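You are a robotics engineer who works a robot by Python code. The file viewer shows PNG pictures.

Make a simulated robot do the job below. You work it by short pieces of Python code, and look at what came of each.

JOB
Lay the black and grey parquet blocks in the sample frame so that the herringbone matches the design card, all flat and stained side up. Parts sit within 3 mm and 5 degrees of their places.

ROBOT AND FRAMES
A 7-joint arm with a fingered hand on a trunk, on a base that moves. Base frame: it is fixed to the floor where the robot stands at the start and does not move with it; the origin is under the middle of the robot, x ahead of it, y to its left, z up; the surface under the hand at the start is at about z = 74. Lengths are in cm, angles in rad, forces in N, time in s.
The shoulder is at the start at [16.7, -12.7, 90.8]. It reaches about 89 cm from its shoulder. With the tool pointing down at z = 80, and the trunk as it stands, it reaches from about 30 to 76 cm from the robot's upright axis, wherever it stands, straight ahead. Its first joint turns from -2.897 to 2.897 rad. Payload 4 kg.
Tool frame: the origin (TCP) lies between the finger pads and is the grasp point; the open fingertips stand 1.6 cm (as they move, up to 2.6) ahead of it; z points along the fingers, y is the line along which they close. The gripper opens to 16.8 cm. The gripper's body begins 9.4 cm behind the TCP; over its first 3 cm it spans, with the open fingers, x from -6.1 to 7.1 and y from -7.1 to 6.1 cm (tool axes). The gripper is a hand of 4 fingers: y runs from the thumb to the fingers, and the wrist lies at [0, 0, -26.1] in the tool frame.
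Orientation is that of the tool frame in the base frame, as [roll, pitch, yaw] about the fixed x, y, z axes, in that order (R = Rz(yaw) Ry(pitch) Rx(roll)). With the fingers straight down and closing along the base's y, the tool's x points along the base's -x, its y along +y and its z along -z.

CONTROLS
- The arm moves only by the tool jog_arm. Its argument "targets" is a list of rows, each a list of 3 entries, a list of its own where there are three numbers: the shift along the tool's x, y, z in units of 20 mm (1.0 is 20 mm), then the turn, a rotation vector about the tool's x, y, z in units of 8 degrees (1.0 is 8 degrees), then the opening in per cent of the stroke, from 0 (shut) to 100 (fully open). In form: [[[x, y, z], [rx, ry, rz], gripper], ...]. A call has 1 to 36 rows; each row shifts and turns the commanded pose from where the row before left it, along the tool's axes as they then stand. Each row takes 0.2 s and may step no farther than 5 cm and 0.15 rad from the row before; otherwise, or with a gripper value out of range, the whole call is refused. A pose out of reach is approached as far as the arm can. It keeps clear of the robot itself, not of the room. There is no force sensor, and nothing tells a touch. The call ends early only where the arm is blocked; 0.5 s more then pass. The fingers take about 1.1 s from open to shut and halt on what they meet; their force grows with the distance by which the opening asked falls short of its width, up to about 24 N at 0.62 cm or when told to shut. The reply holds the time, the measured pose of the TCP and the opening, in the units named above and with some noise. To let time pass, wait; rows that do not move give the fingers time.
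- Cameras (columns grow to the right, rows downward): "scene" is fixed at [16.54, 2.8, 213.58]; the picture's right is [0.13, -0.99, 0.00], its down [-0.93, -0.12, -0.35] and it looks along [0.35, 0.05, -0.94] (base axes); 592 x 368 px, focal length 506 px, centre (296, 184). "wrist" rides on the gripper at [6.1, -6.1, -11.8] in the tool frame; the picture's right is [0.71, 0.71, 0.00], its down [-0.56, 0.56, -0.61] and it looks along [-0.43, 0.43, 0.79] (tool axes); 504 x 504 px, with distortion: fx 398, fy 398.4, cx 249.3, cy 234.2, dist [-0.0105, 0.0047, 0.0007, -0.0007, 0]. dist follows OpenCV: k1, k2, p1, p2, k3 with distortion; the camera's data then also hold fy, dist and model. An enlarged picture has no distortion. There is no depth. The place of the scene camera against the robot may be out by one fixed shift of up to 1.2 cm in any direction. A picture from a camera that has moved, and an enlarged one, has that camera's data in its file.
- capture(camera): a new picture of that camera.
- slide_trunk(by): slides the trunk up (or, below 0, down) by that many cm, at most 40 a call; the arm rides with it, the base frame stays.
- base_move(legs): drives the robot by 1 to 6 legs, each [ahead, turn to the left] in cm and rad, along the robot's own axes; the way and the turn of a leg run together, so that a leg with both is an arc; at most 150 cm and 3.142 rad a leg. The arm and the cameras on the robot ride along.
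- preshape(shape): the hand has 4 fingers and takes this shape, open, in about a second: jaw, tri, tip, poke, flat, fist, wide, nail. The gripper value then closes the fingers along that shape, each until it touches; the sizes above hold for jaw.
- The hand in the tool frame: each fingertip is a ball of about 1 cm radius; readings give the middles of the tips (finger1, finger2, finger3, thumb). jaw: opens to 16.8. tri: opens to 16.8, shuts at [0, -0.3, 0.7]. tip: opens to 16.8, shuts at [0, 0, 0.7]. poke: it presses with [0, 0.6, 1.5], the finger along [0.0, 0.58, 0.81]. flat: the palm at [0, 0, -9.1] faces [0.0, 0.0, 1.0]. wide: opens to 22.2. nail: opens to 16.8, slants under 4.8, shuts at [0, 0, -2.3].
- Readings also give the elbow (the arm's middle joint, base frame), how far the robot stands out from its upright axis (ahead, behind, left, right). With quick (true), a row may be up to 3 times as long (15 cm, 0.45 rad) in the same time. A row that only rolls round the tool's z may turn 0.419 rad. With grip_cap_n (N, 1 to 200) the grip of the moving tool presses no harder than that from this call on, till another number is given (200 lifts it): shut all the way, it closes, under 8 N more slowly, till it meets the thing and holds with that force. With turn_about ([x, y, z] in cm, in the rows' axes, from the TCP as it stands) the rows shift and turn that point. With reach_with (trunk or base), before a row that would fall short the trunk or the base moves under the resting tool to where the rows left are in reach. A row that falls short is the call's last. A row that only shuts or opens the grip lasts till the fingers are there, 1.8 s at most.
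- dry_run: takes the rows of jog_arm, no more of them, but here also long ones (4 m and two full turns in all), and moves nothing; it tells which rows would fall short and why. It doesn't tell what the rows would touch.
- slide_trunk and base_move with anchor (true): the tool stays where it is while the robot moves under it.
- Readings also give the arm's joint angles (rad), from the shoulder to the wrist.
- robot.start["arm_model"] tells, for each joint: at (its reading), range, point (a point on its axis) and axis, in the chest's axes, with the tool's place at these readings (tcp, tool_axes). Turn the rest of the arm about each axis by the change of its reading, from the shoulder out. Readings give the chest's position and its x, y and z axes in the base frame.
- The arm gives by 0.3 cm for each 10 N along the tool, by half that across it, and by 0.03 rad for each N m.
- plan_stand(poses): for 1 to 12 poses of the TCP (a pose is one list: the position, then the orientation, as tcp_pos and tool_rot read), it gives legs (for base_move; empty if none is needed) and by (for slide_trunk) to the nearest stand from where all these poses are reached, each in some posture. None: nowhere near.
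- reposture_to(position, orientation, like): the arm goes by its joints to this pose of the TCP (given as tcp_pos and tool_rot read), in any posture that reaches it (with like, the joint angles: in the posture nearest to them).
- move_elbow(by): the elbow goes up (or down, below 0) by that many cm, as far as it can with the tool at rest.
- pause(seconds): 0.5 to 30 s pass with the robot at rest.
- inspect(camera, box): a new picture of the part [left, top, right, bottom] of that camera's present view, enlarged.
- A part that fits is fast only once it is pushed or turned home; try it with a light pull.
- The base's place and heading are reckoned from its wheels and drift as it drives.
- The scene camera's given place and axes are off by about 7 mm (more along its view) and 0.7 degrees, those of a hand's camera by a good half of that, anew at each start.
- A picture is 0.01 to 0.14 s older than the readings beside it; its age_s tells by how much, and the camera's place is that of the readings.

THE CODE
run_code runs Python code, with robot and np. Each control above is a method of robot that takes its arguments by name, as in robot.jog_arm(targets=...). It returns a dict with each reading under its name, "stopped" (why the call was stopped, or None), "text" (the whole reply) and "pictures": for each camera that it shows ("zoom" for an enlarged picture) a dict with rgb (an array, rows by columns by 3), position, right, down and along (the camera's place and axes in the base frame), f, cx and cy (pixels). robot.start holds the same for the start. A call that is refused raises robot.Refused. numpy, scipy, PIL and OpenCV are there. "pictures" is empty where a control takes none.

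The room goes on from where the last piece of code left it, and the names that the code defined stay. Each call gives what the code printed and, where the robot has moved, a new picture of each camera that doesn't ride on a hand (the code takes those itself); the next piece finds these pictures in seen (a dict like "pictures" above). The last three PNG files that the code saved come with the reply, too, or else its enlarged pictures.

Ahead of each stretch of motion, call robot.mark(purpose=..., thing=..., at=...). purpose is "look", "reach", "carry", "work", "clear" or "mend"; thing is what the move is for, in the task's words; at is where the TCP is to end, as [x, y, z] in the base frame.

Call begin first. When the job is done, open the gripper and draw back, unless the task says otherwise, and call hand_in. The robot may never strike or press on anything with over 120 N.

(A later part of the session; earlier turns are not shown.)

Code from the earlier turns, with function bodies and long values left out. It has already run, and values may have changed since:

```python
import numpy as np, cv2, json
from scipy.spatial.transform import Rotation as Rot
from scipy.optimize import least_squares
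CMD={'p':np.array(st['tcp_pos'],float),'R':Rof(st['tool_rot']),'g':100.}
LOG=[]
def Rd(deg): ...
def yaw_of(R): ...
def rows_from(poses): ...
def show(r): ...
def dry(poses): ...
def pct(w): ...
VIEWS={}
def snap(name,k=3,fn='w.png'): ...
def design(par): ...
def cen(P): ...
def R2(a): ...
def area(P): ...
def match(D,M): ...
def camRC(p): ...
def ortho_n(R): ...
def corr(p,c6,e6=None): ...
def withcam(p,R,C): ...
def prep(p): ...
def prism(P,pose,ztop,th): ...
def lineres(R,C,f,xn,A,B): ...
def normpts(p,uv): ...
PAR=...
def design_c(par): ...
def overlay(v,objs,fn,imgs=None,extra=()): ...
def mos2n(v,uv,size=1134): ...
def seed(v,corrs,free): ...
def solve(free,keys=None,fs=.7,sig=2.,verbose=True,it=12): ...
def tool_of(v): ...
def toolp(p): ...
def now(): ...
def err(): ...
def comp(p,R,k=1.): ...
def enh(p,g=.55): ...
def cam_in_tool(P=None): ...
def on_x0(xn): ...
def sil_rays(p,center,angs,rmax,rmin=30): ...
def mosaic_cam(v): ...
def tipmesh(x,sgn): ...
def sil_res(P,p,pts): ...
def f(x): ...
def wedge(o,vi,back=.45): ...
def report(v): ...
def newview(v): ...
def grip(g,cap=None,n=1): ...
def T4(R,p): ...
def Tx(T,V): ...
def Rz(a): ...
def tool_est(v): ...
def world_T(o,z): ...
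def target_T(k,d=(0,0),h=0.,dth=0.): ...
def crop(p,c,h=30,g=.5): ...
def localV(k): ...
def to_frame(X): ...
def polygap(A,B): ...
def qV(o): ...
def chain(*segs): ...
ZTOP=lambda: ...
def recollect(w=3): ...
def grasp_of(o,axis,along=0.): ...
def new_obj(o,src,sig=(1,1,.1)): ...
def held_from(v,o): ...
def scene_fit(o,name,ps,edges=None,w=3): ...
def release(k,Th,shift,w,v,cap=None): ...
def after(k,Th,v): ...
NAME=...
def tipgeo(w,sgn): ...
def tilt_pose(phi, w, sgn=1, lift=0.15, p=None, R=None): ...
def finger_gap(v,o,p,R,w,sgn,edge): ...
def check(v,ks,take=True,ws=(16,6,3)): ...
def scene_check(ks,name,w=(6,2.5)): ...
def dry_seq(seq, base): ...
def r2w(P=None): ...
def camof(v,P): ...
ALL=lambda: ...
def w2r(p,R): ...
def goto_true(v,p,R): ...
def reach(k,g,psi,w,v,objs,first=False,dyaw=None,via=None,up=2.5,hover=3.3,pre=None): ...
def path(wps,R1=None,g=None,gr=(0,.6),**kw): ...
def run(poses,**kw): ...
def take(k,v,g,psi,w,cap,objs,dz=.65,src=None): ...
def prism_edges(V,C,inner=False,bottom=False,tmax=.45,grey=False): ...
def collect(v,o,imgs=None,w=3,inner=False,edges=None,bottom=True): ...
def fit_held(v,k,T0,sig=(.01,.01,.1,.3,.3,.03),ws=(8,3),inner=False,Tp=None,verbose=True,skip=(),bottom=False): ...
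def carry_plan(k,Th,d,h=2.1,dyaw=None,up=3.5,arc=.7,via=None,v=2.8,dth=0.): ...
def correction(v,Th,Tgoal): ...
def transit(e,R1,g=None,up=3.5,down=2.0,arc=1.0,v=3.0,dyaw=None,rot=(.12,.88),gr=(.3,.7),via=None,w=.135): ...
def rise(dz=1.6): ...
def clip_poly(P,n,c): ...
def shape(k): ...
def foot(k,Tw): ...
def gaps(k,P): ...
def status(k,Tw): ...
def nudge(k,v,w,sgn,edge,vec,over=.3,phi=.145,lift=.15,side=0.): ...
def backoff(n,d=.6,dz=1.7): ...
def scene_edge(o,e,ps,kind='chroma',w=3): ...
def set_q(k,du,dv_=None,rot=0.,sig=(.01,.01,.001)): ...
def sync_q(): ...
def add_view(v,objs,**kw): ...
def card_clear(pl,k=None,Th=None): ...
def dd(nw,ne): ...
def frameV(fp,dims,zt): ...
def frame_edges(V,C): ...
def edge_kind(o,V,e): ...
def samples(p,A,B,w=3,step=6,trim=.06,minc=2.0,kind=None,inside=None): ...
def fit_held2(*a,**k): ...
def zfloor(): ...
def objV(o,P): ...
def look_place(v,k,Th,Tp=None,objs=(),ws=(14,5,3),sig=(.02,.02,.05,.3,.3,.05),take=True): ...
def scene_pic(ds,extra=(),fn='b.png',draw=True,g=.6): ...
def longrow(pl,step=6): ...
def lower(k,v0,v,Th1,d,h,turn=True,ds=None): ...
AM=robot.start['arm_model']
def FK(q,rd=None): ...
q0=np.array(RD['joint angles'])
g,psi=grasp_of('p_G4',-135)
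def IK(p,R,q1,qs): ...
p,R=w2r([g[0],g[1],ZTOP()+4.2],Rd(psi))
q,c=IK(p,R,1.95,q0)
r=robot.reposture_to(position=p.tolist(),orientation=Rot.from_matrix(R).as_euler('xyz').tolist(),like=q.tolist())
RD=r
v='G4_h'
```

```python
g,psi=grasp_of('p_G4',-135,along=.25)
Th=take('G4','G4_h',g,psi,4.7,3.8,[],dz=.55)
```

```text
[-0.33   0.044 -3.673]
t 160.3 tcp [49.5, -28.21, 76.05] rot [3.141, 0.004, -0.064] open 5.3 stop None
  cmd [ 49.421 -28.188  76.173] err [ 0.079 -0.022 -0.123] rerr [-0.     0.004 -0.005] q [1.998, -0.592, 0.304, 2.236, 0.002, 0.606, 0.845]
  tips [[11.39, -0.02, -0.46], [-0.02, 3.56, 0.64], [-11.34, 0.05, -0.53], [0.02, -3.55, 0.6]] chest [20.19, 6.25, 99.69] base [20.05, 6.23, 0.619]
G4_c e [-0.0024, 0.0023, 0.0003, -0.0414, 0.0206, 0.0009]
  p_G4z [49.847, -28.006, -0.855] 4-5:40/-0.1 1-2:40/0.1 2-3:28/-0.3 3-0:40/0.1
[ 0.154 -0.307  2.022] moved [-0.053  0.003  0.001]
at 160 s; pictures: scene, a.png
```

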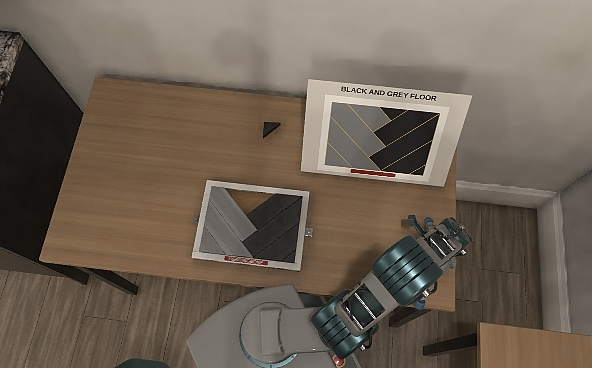

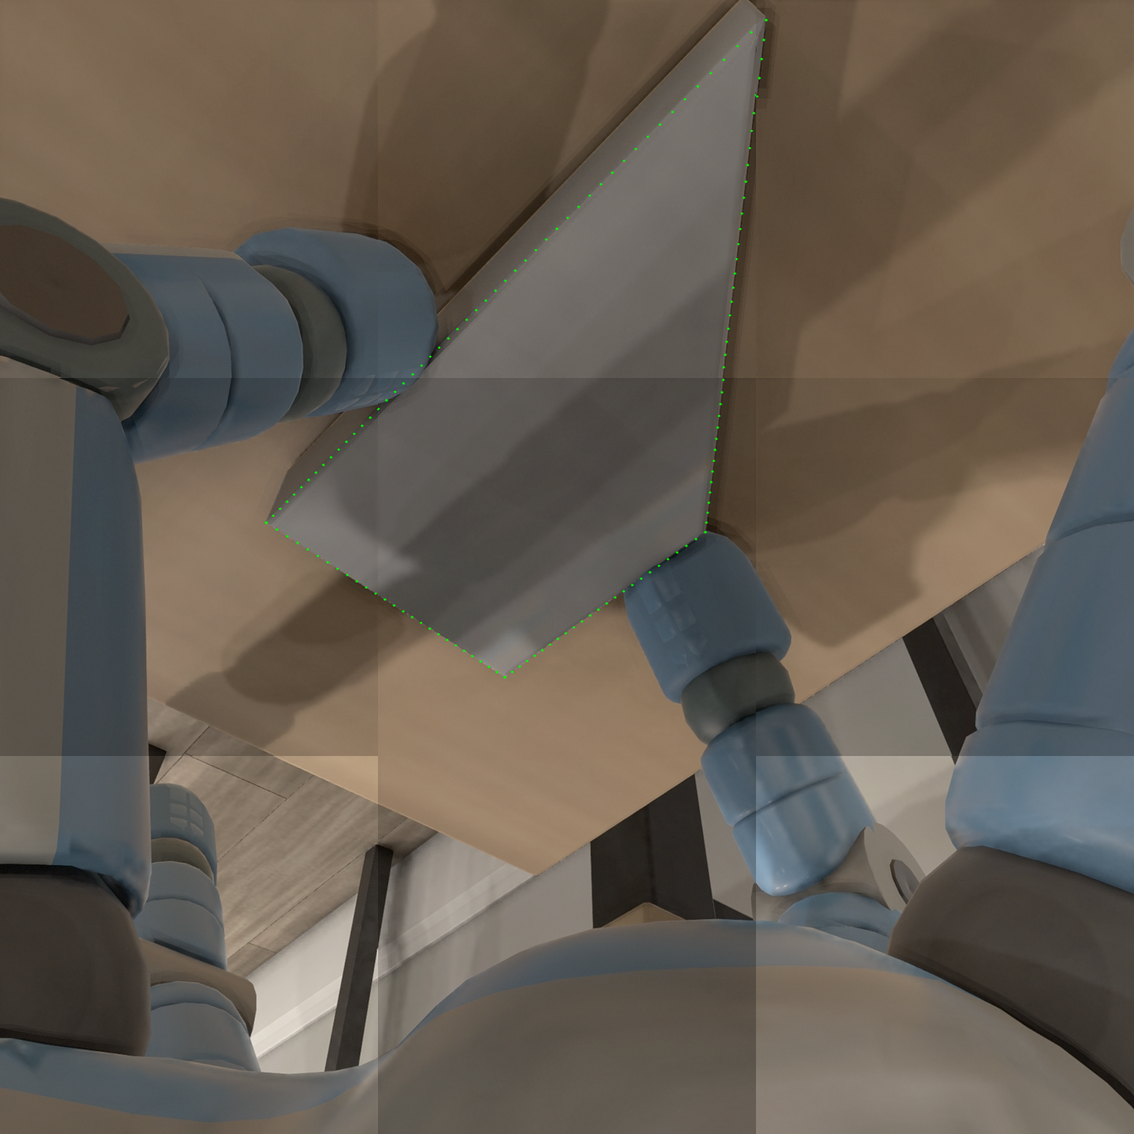

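```python
pl=carry_plan('G4',Th,dd(0.06,0.04),h=2.1,up=3.8,via=[(57.5,-13,81),(60.5,5,81.3)],v=2.8); print(card_clear(pl,'G4',Th))
assert card_clear(pl,'G4',Th)>2
run(pl); Th1=look_place('G4_p','G4',Th)
```

```text
32 every row is in reach

4.3
t 167.2 tcp [61.34, 22.78, 78.91] rot [-3.141, 0.001, 0.796] open 5.26 stop None
  cmd [61.448 22.807 78.976] err [-0.108 -0.027 -0.066] rerr [-0.     0.001  0.004] q [1.1, -1.248, 0.211, 2.236, 0.0, 0.696, 1.539]
  tips [[10.84, 0.07, -0.1], [-0.02, 3.56, 0.64], [-10.83, -0.01, -0.14], [0.02, -3.55, 0.6]] chest [20.19, 6.25, 99.71] base [20.05, 6.23, 0.619]
G4_p e [-0.0016, -0.0, 0.0019, -0.0607, 0.0318, -0.0375]
  F [55.039, 19.752, 0.001] 2-3:40/-0.0 3-0:40/0.0
held G4 d [-0.0038, 0.0043, 0.0059, 0.0085, -0.0086, -0.0009] sd [0.013, 0.019, 0.004, 0.211, 0.214, 0.039] 4-5:60/0.0 2-3:14/0.1
G4 offset [0.087, -0.03, 2.068] rot [-0.0013, 0.0024, 0.0097] underside [2.05, 2.08, 2.08, 2.06] gaps {'N': -0.041, 'G3': 0.142, 'B2': 0.177}
at 167 s; pictures: scene, a.png
```

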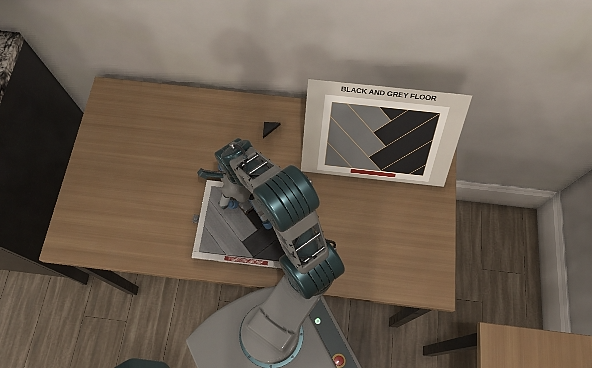

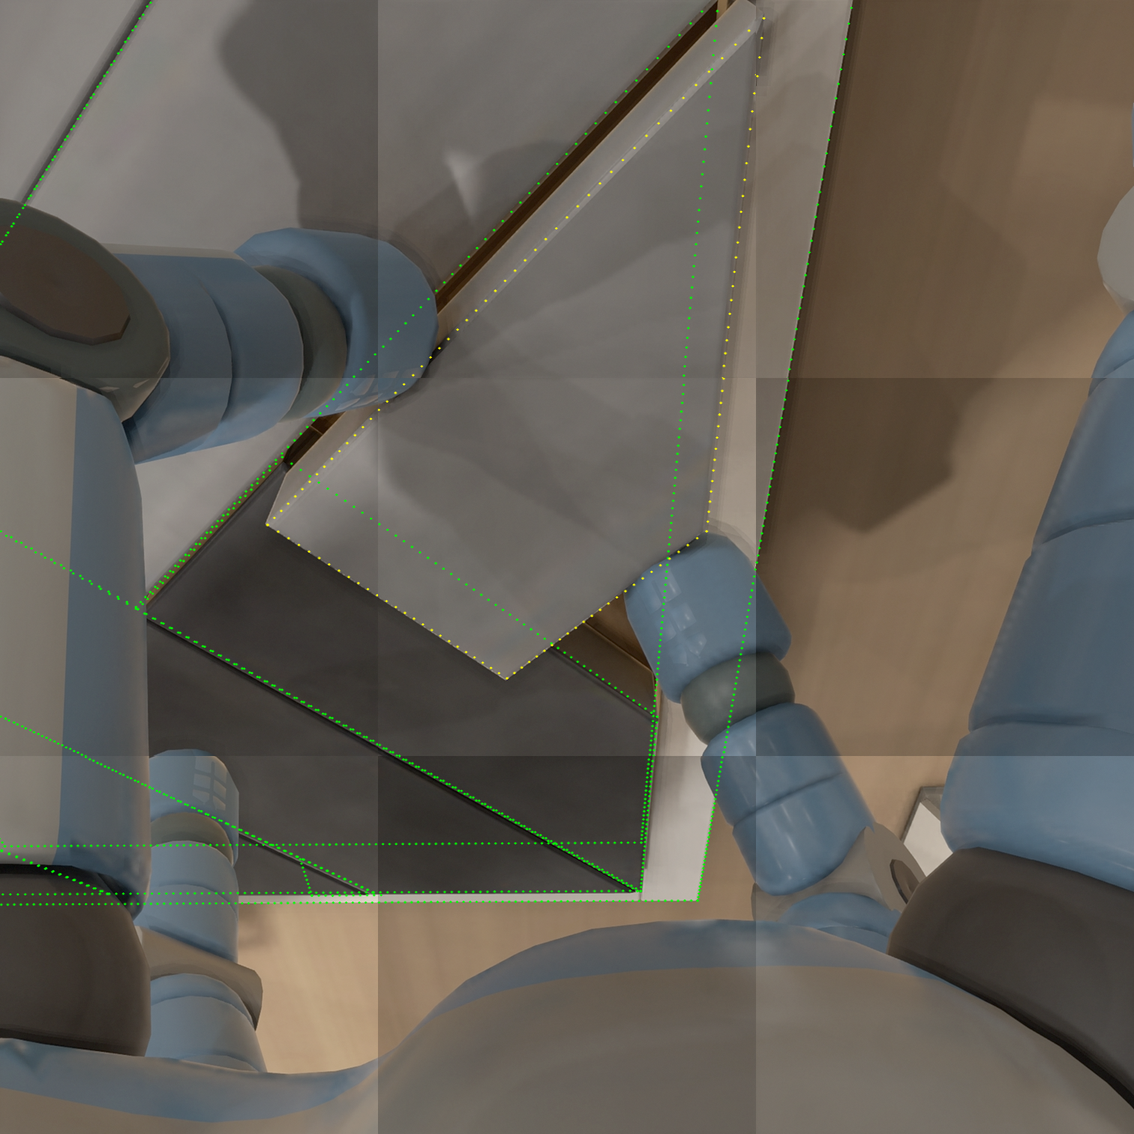

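```python
Th1=fit_held('G4_p','G4',Th,Tp=Th,sig=(.003,.003,.002,.02,.02,.02),ws=(4,3)); status('G4',tool_est('G4_p')@Th1)
Th2=lower('G4','G4_p','G4_q',Th1,dd(.06,.05),1.63,ds=[(5,2)])
```

```text
held G4 d [-0.002, 0.0013, 0.0038, 0.0002, -0.0001, 0.0098] sd [0.003, 0.003, 0.001, 0.015, 0.015, 0.016] 4-5:60/0.1 2-3:14/0.9
G4 offset [0.079, -0.022, 2.078] rot [0.0004, -0.0006, 0.0076] underside [2.08, 2.07, 2.08, 2.08] gaps {'N': -0.03, 'G3': 0.143, 'B2': 0.182}
[-0.004  0.028 -0.448] -0.43681708028231014
t 168.0 tcp [61.54, 22.74, 78.46] rot [-3.141, 0.002, 0.787] open 5.26 stop None
  cmd [61.444 22.835 78.528] err [ 0.096 -0.095 -0.068] rerr [-0.001  0.002  0.003] q [1.098, -1.246, 0.225, 2.239, -0.002, 0.679, 1.548]
  tips [[10.84, 0.07, -0.1], [-0.02, 3.56, 0.64], [-10.83, -0.01, -0.14], [0.02, -3.55, 0.6]] chest [20.19, 6.26, 99.71] base [20.05, 6.23, 0.619]
G4_q e [-0.0004, 0.0001, 0.0007, -0.0257, -0.0006, -0.0793]
  F [55.038, 19.751, 0.001] 2-3:40/-0.0 3-0:40/0.0
held G4 d [-0.0008, 0.0021, 0.0024, 0.0066, -0.0066, -0.0021] sd [0.008, 0.01, 0.002, 0.036, 0.036, 0.023] 4-5:60/-0.0 2-3:20/0.0
G4 offset [0.12, -0.006, 1.576] rot [-0.0008, 0.0026, 0.001] underside [1.56, 1.59, 1.58, 1.57] gaps {'N': -0.061, 'G3': 0.198, 'B2': 0.227}
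at 168 s; pictures: scene, a.png, b.png
```

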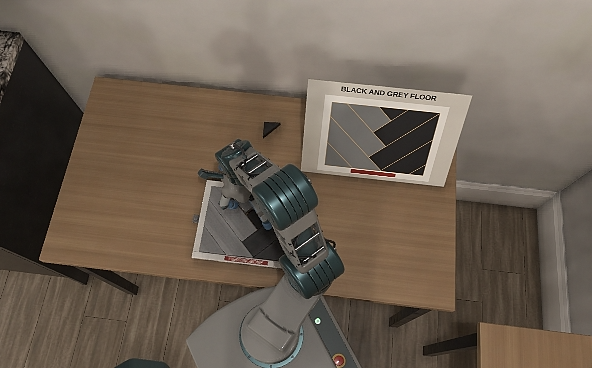

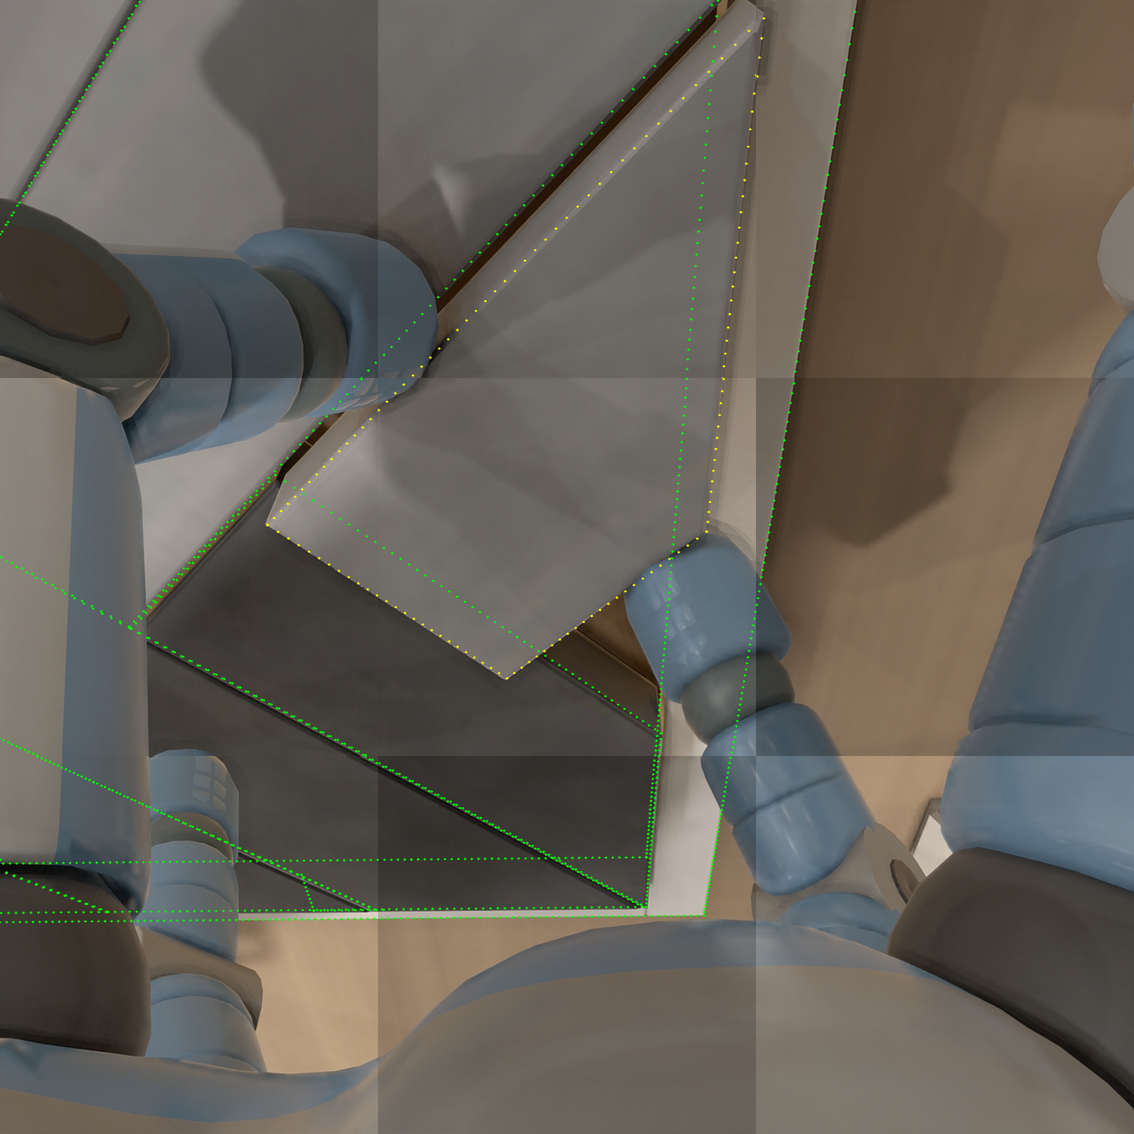

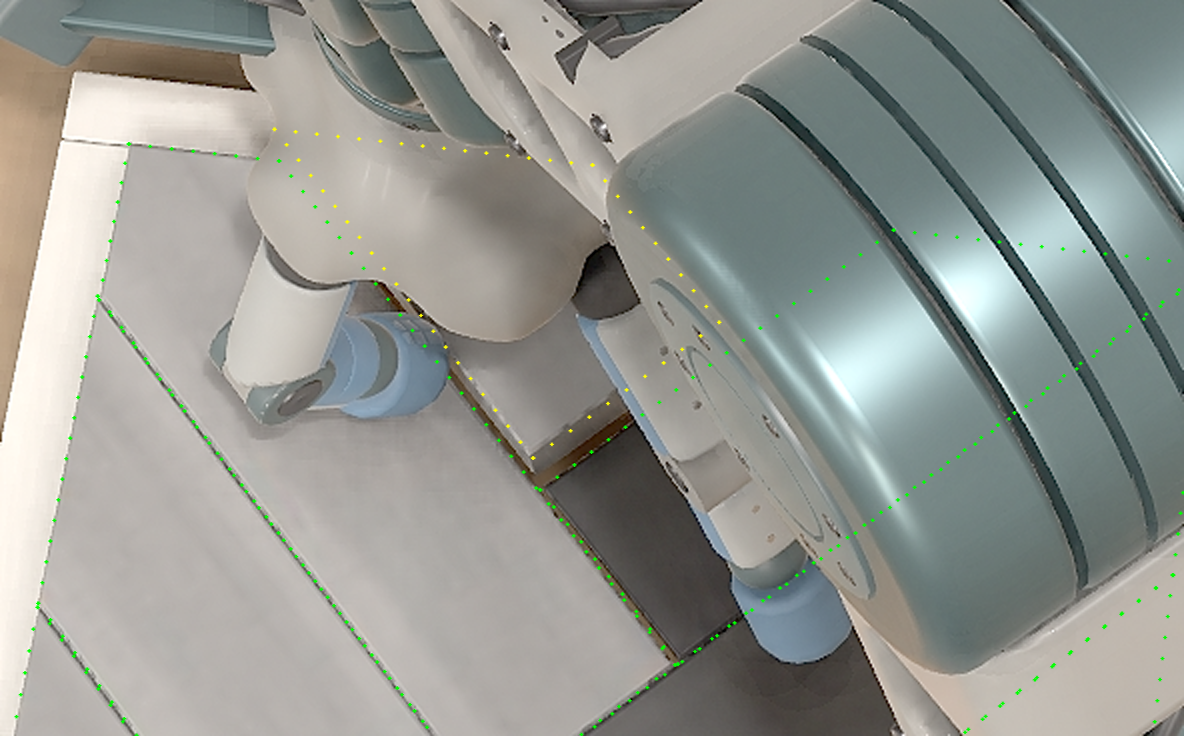

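```python
release('G4',Th2,[-0.06,0,0.02],6.5,'G4_o')
ps=scene_pic([(5,2)],draw=False)
```

```text
t 169.7 tcp [61.29, 22.65, 78.55] rot [-3.141, 0.002, 0.787] open 6.5 stop None
  cmd [61.384 22.835 78.548] err [-0.094 -0.185  0.002] rerr [-0.001  0.002  0.003] q [1.098, -1.248, 0.222, 2.243, -0.002, 0.679, 1.55]
  tips [[12.17, -0.04, -1.04], [0.0, 4.21, 0.74], [-12.07, -0.01, -1.0], [0.0, -4.23, 0.74]] chest [20.19, 6.26, 99.71] base [20.05, 6.23, 0.619]
hand says G4 offset [0.012, -0.017, 1.629] rot [0.0001, 0.002, 0.0015] underside [1.62, 1.64, 1.63, 1.62] gaps {'N': 0.046, 'G3': 0.131, 'B2': 0.144}
G4_o e [-0.0006, -0.0007, 0.0005, -0.0362, -0.0469, -0.049]
  F [55.037, 19.753, 0.001] 2-3:40/0.0 3-0:40/0.0 15-12:6/-0.1
  q_G4 [61.778, 22.797, -0.003] 1-2:11/0.9 2-3:40/-0.1 3-0:40/0.1
G4 offset [-0.057, -0.125, 0.0] rot [0.0, 0.0, -0.0037] underside [0.0, 0.0, 0.0, 0.0] gaps {'N': 0.093, 'G3': 0.138, 'B2': 0.004}
at 170 s; pictures: scene, a.png, b.png
```

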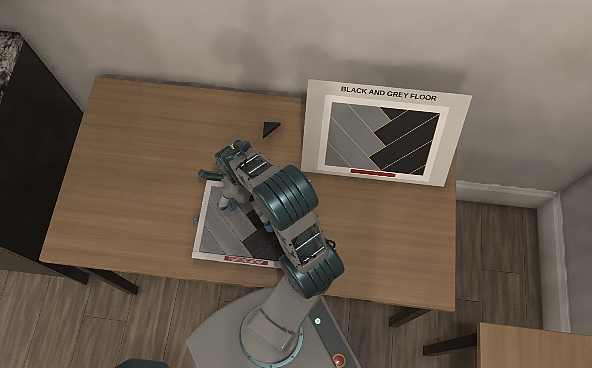

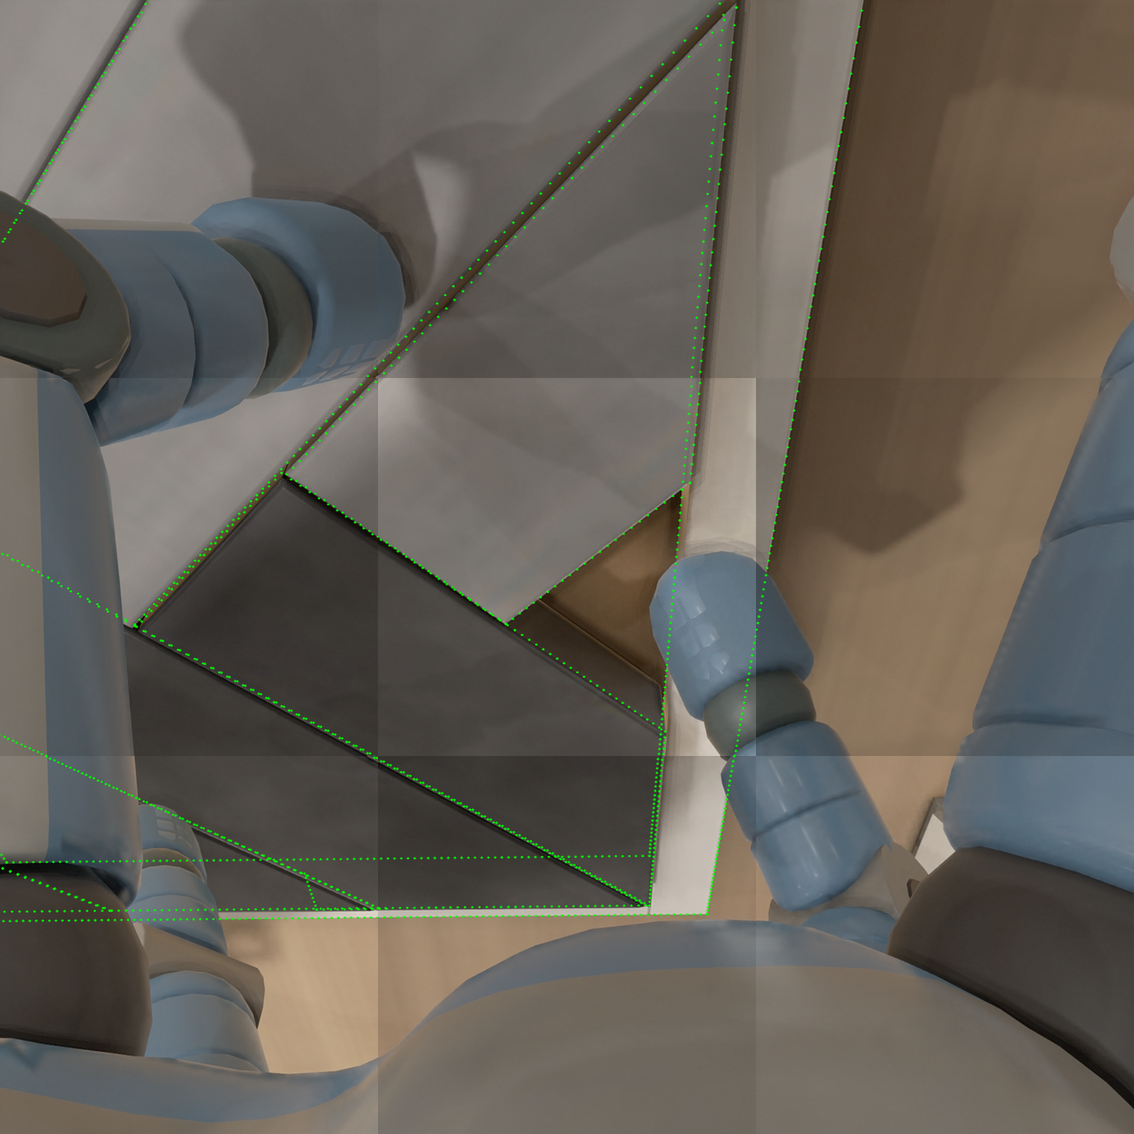

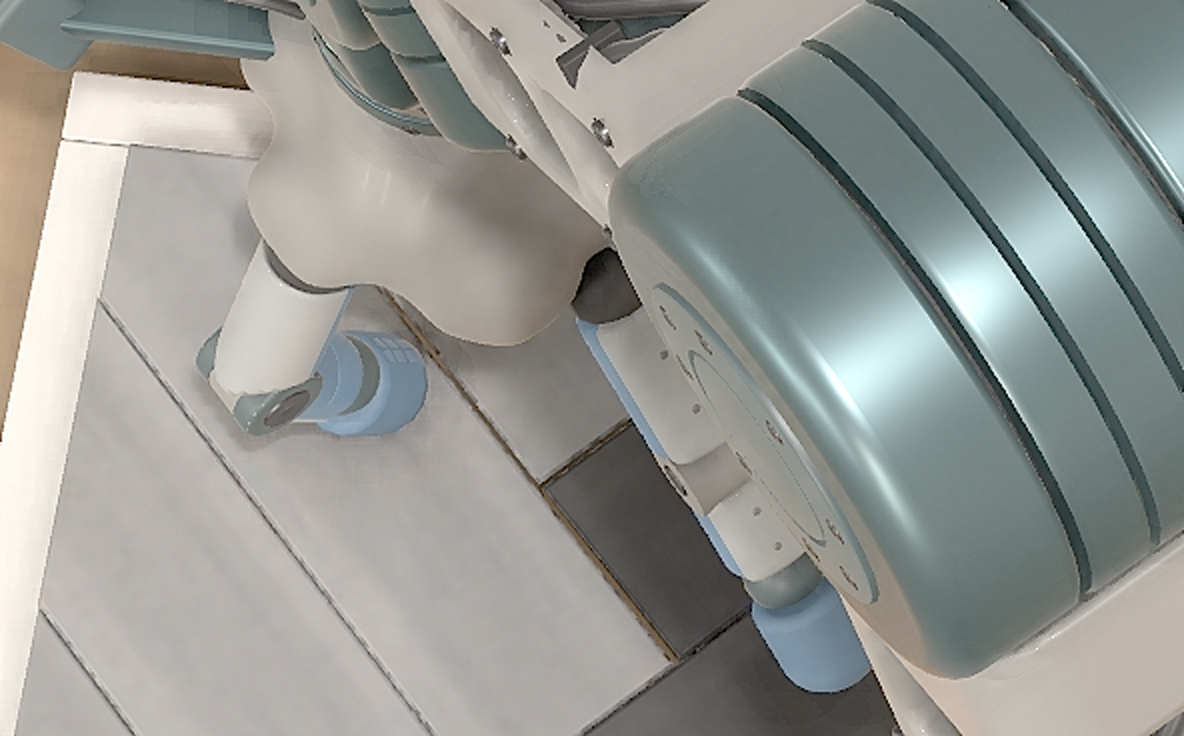

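```python
v='G4_o'; k='G4'; w=6.5
p,R=tilt_pose(.11,w,1,.15); p=p-1.55*R[:,0]
gap,n=finger_gap(v,'q_G4',p,R,w,1,(2,3)); p0=p-n*(gap-.28)
Tt=tool_est(v); c0=VIEWS[v]['cmd'][0]; heel=Tt[:3,3]+p0-c0+R@tipgeo(w,1)[1]; print('heel in frame',to_frame(heel[None]),n)
c=CMD['p'].copy(); R0=CMD['R'].copy(); g_=CMD['g']; rows=[]
for a,b in [(.2,.0),(.55,.15),(.85,.4),(1,.7),(1,1)]:
    pt,Rt=tilt_pose(.11*b,w,1,.15*min(1,a*3)); lat=(p0-tilt_pose(.11,w,1,.15)[0])*a; rows.append((pt+lat,Rt,g_))
p2=p0-n*(.28+.14+.28)
rows+=[(p0+(p2-p0)*i/4,R,g_) for i in range(1,5)]
robot.mark(purpose='work',thing=NAME[k],at=p2.tolist()); run(rows)
check('G4_n',['G4'],ws=(10,5,3))
ps=scene_pic([(5,2)],draw=False)
```

```text
finger gap 0.7 centre over top 0.39 heel over floor 0.66 other heel 1.74
heel in frame [[ 8.887 -1.356]] [ 0.705 -0.709  0.   ]
t 172.0 tcp [59.66, 22.4, 78.0] rot [-3.031, 0.002, 0.787] open 6.63 stop None
  cmd [59.636 22.394 78.155] err [ 0.024  0.006 -0.155] rerr [-0.001  0.002  0.003] q [1.15, -1.208, 0.222, 2.272, -0.138, 0.656, 1.541]
  tips [[12.35, 0.05, -1.18], [0.05, 4.21, 0.67], [-12.48, 0.0, -1.13], [0.0, -4.23, 0.74]] chest [20.2, 6.25, 99.71] base [20.05, 6.23, 0.619]
G4_n e [-0.0011, 0.0, 0.0015, -0.0164, 0.0405, -0.1073]
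  F [55.038, 19.754, 0.001] 2-3:40/0.0 3-0:40/0.0
  q_G4 [61.71, 22.89, -0.006] 1-2:31/0.5 2-3:29/-0.3 3-0:40/0.2
G4 offset [-0.123, -0.034, 0.0] rot [0.0, 0.0, -0.0068] underside [0.0, 0.0, 0.0, 0.0] gaps {'N': 0.142, 'G3': 0.013, 'B2': 0.011}
at 172 s; pictures: scene, a.png, b.png
```

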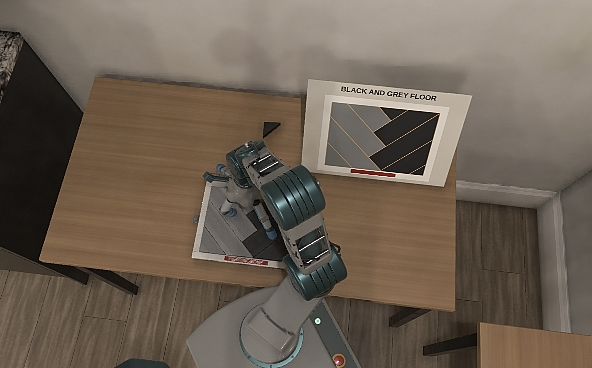

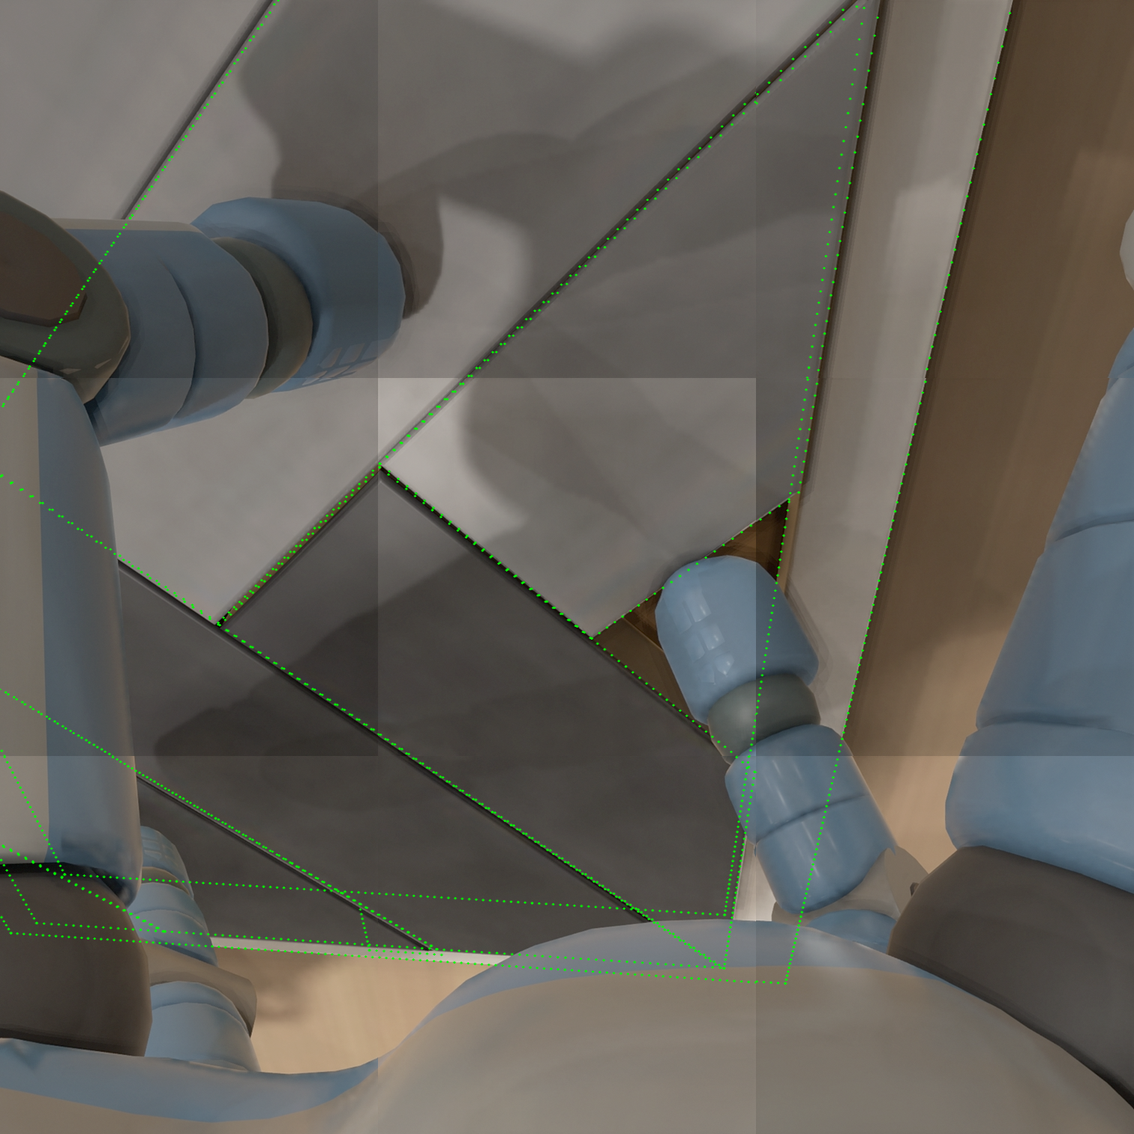

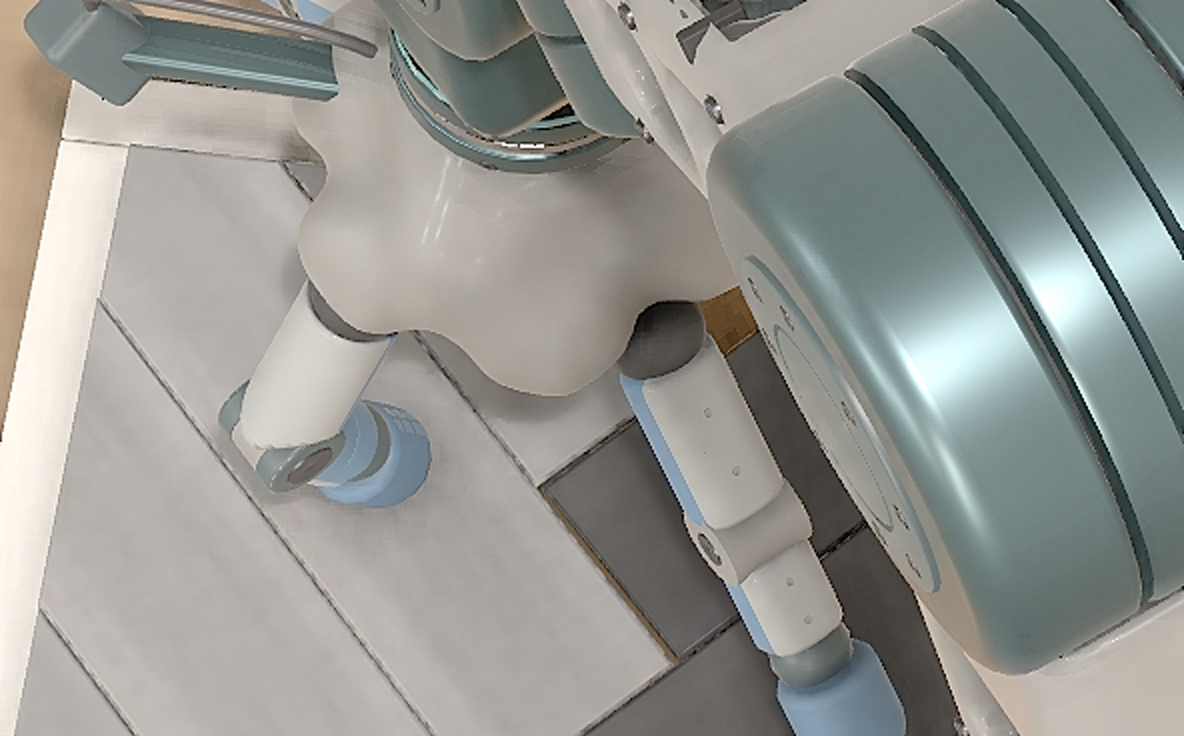

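```python
set_q('G4',(-0.125,-0.03),rot=-.005)
g,psi,s=wedge('p_B1',2,.5); psi=psi-180; print(g,psi,s)
p,R=w2r([g[0],g[1],ZTOP()+3.0],Rd(psi))
pl=chain(backoff(n,.45),lambda:transit(p,R,pct(4.2),up=2.0,down=1.5,arc=.8,rot=(.08,.9))); print(card_clear(pl))
print([ (round(yaw_of(x[1])),card_clear([x])) for x in pl])
if card_clear(pl)>1.5:
    reach('B1',g,psi,4.2,'B1_h',['p_B1'],pre=backoff(n,.45),up=2.0,hover=3.0)
```

```text
[85.399 19.627] -198.7535675685523 3.2343086721439938
1.4
[(-135, np.float64(9.1)), (-135, np.float64(9.4)), (-135, np.float64(9.9)), (-135, np.float64(10.1)), (-137, np.float64(10.4)), (-143, np.float64(9.5)), (-150, np.float64(7.9)), (-157, np.float64(6.3)), (-164, np.float64(5.8)), (-171, np.float64(5.0)), (-178, np.float64(3.9)), (175, np.float64(3.0)), (168, np.float64(2.1)), (163, np.float64(1.6)), (162, np.float64(1.5)), (162, np.float64(1.4))]
at 172 s; pictures: none, as the robot has not moved
```

```python
reach('B1',g,psi,4.2,'B1_h',['p_B1'],pre=backoff(n,.45),up=2.0,hover=3.0)
ps=scene_pic([(6,1)])
print(scene_edge('q_G4',(2,3),ps), scene_edge('q_B2',(3,0),ps))
```

```text
16 every row is in reach

t 175.7 tcp [84.84, 19.94, 78.56] rot [3.139, -0.003, -0.316] open 4.18 stop None
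  cmd [84.855 20.025 78.639] err [-0.015 -0.085 -0.079] rerr [-0.003 -0.002  0.003] q [0.883, -0.59, 0.728, 1.408, 0.003, 1.005, 2.208]
  tips [[12.44, 0.01, -1.26], [0.01, 2.98, 0.76], [-12.46, 0.0, -1.37], [0.08, -2.98, 0.71]] chest [20.19, 6.25, 99.68] base [20.05, 6.23, 0.619]
B1_h e [-0.0017, 0.0018, 0.0005, -0.1208, 0.0567, 0.0286]
  p_B1 [85.793, 19.212, -2.291] 0-1:10/-0.1 1-2:40/-0.0 2-0:40/-0.1
q_G4 (2, 3) chroma 29 t 0.09-0.83 outward offset at the two ends [-0.088 -0.087] normal [ 0.71 -0.71]
q_B2 (3, 0) chroma 16 t 0.25-0.50 outward offset at the two ends [-0.038 -0.133] normal [0.71 0.71]
[-0.088 -0.087] [-0.038 -0.133]
at 176 s; pictures: scene, a.png, b.png
```

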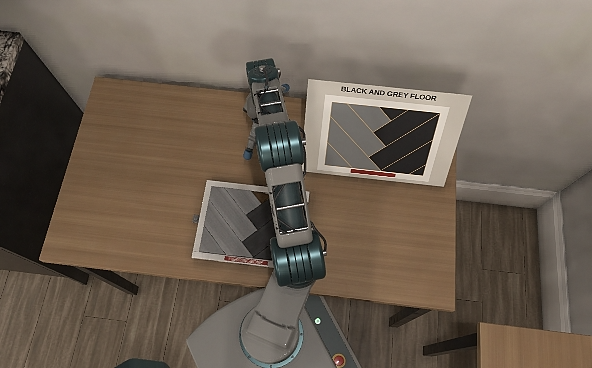

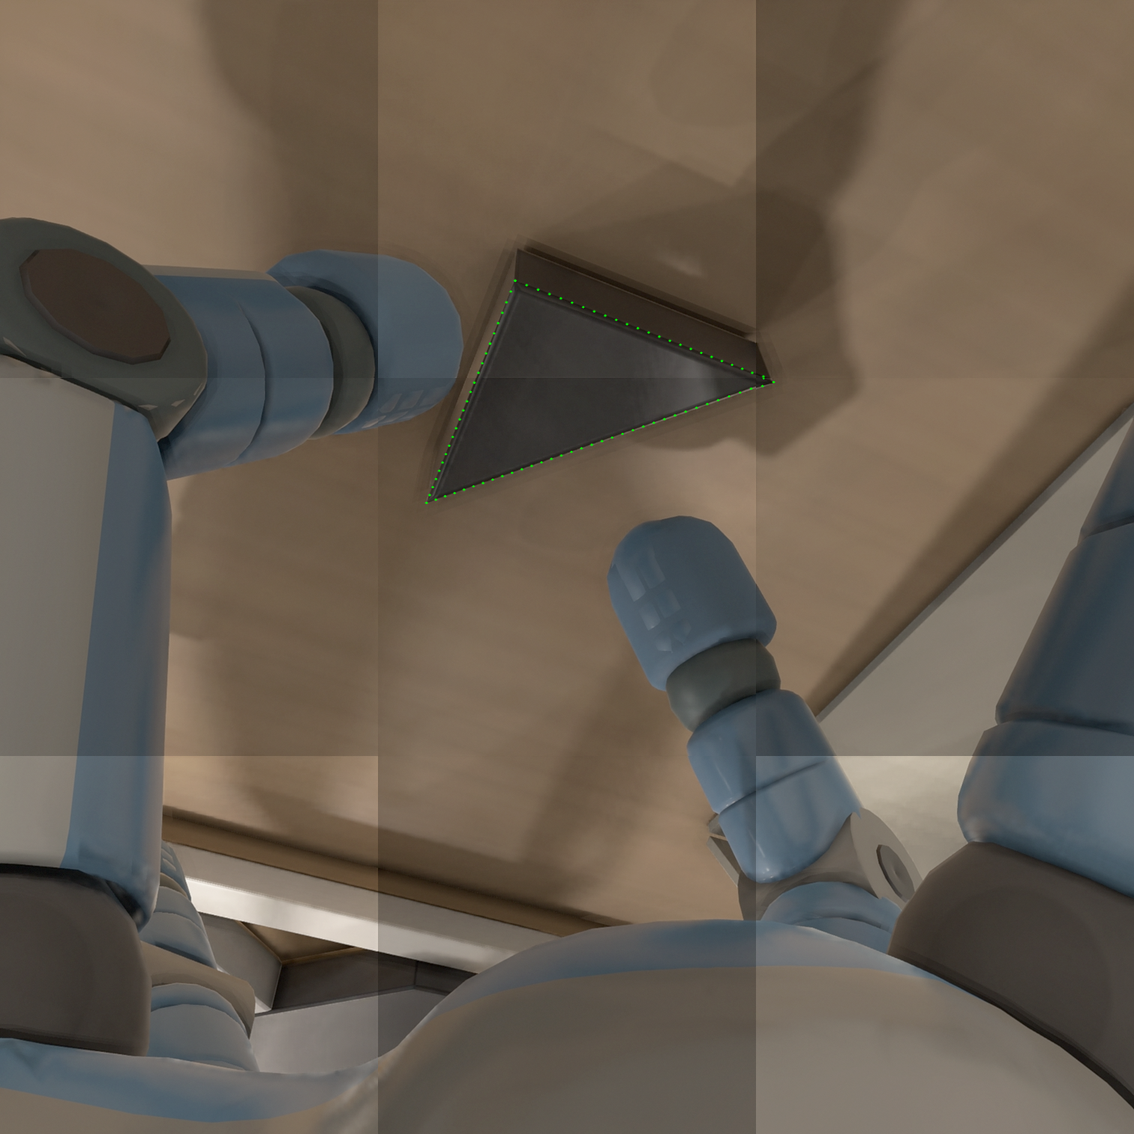

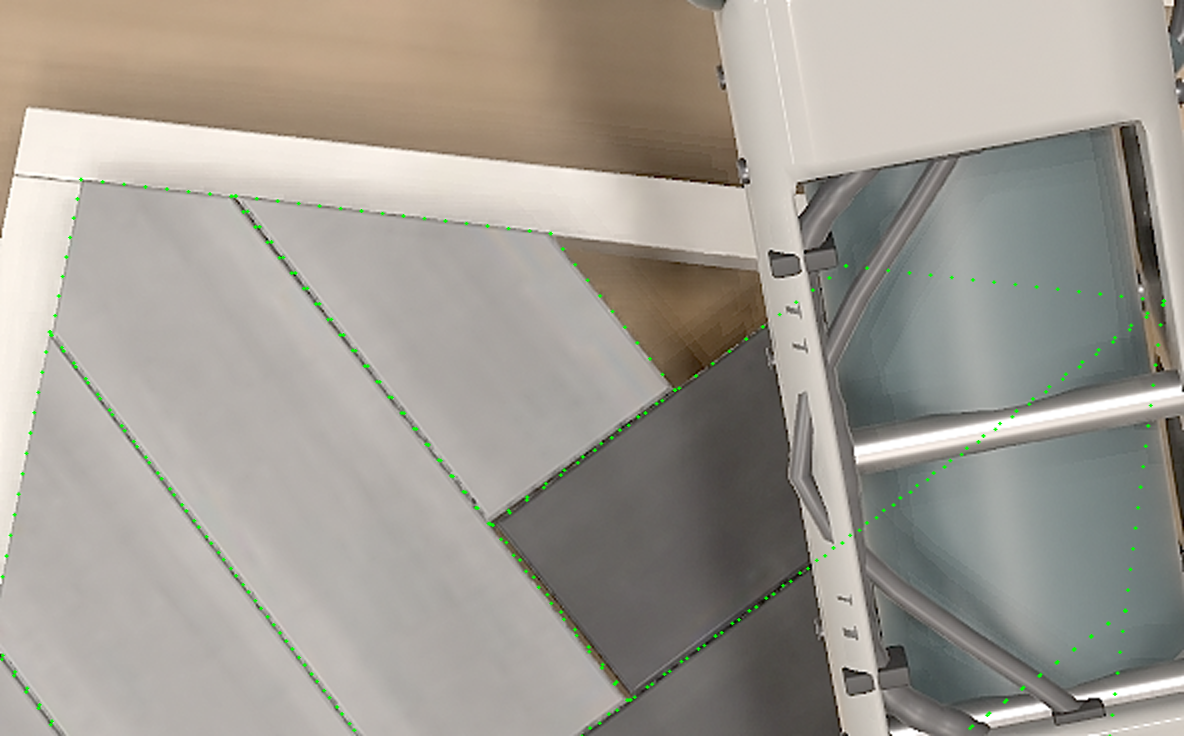

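```python
set_q('G4',dd(-0.11,-0.085),rot=-.003)
g,psi,s=wedge('p_B1',2,.5); psi-=180
Th=take('B1','B1_h',g,psi,1.8,3.2,[],dz=.56); print(Rot.from_matrix(Th[:3,:3]).as_euler('xyz',degrees=True))
```

```text
[-0.023  0.086 -2.421]
t 178.3 tcp [84.93, 20.06, 76.09] rot [3.139, -0.003, -0.316] open 2.53 stop None
  cmd [84.832 20.111 76.218] err [ 0.098 -0.051 -0.128] rerr [-0.003 -0.002  0.005] q [0.878, -0.588, 0.773, 1.424, 0.003, 0.944, 2.21]
  tips [[11.36, -0.04, -0.36], [-0.02, 1.97, 0.57], [-11.71, 0.01, -0.7], [-0.07, -1.93, 0.46]] chest [20.19, 6.26, 99.68] base [20.05, 6.23, 0.619]
B1_c e [-0.0015, 0.0002, -0.0002, -0.0402, 0.0162, -0.0238]
  p_B1z [85.793, 19.212, -2.291] 
[0.396 0.336 1.971] moved [0. 0. 0.]
[179.833   0.003 112.687]
at 178 s; pictures: scene, a.png
```

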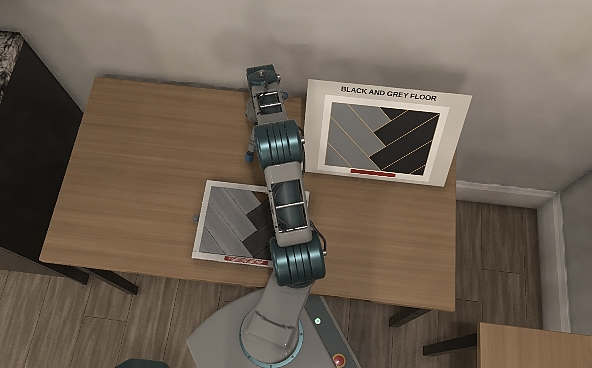

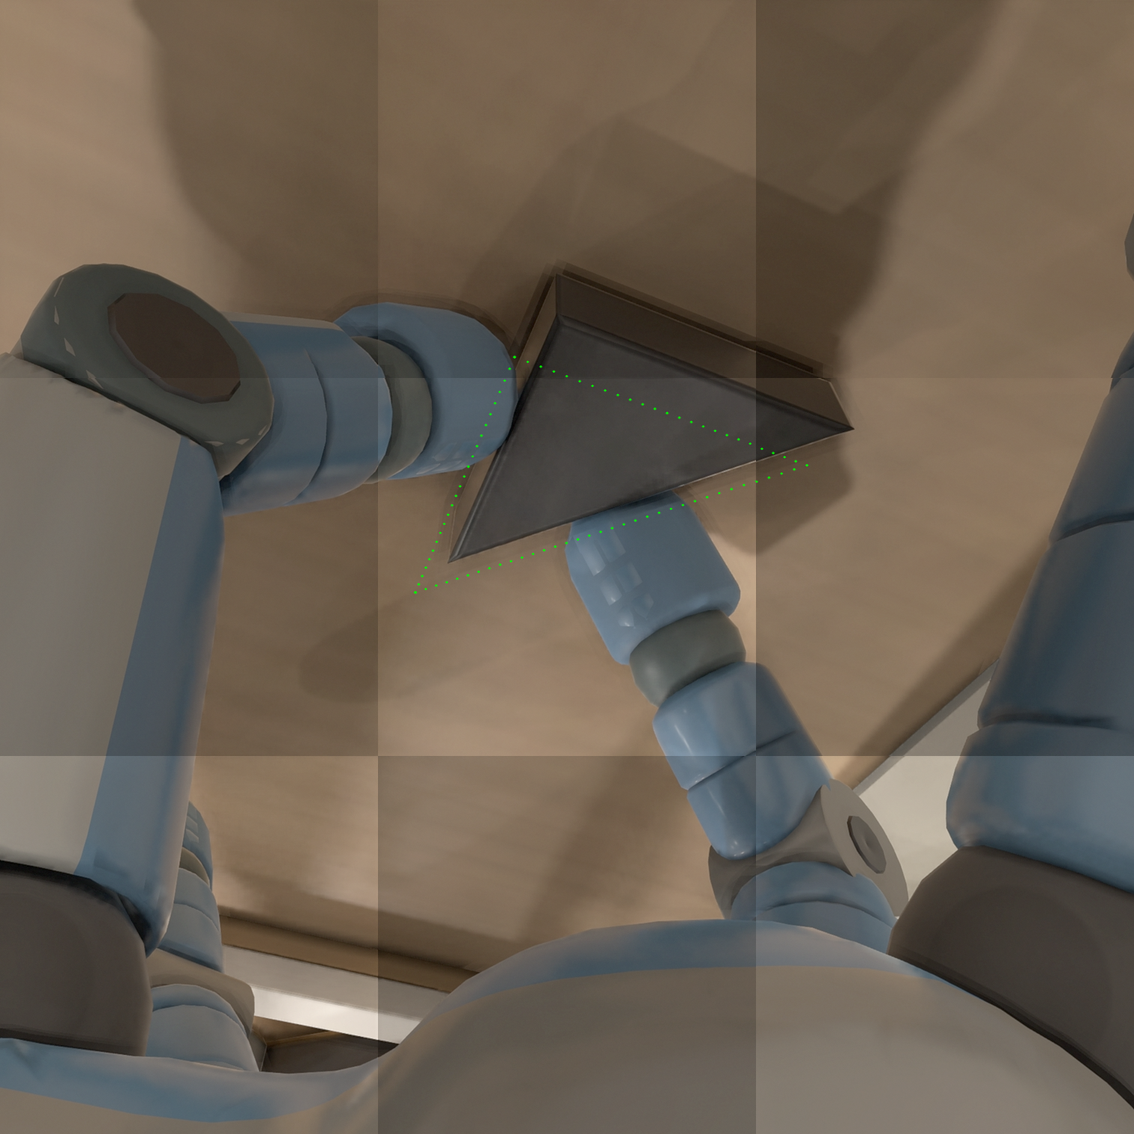

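```python
v='B1_c'; Tt=tool_est(v)
new_obj('p_B1z',PAR['p_B1']+np.r_[.8*Tt[:2,0],0],(.4,.4,.08))
for w_ in (24,8,3): collect(v,'p_B1z',w=w_); solve(['p_B1z'],keys=[(v,'p_B1z')],fs=max(.7,w_/4),verbose=0)
report(v); Th=held_from(v,'p_B1z'); print(Th[:3,3],Rot.from_matrix(Th[:3,:3]).as_euler('xyz',degrees=True))
snap('B1_d',fn=None); newview('B1_d'); Th1=fit_held('B1_d','B1',Th,sig=(.03,.03,.05,.3,.3,.1),ws=(10,5,3))
overlay('B1_d',[],'a.png',extra=[Tx(tool_est('B1_d')@Th1,localV('B1'))])
r=robot.capture(camera='wrist'); print(r['text'][:600])
```

```text
B1_c e [-0.0015, 0.0002, -0.0002, -0.0402, 0.0162, -0.0238]
  p_B1z [86.686, 18.952, -2.29] 1-2:35/0.1 2-0:40/-0.0
[1.325 0.298 1.973] [179.833   0.003 112.632]
held B1 d [-0.0042, 0.001, -0.002, -0.0015, -0.0051, 0.0001] sd [0.008, 0.029, 0.005, 0.072, 0.052, 0.096] 1-2:35/-0.0 2-0:45/-0.0
taken
at 178 s; pictures: a.png
```

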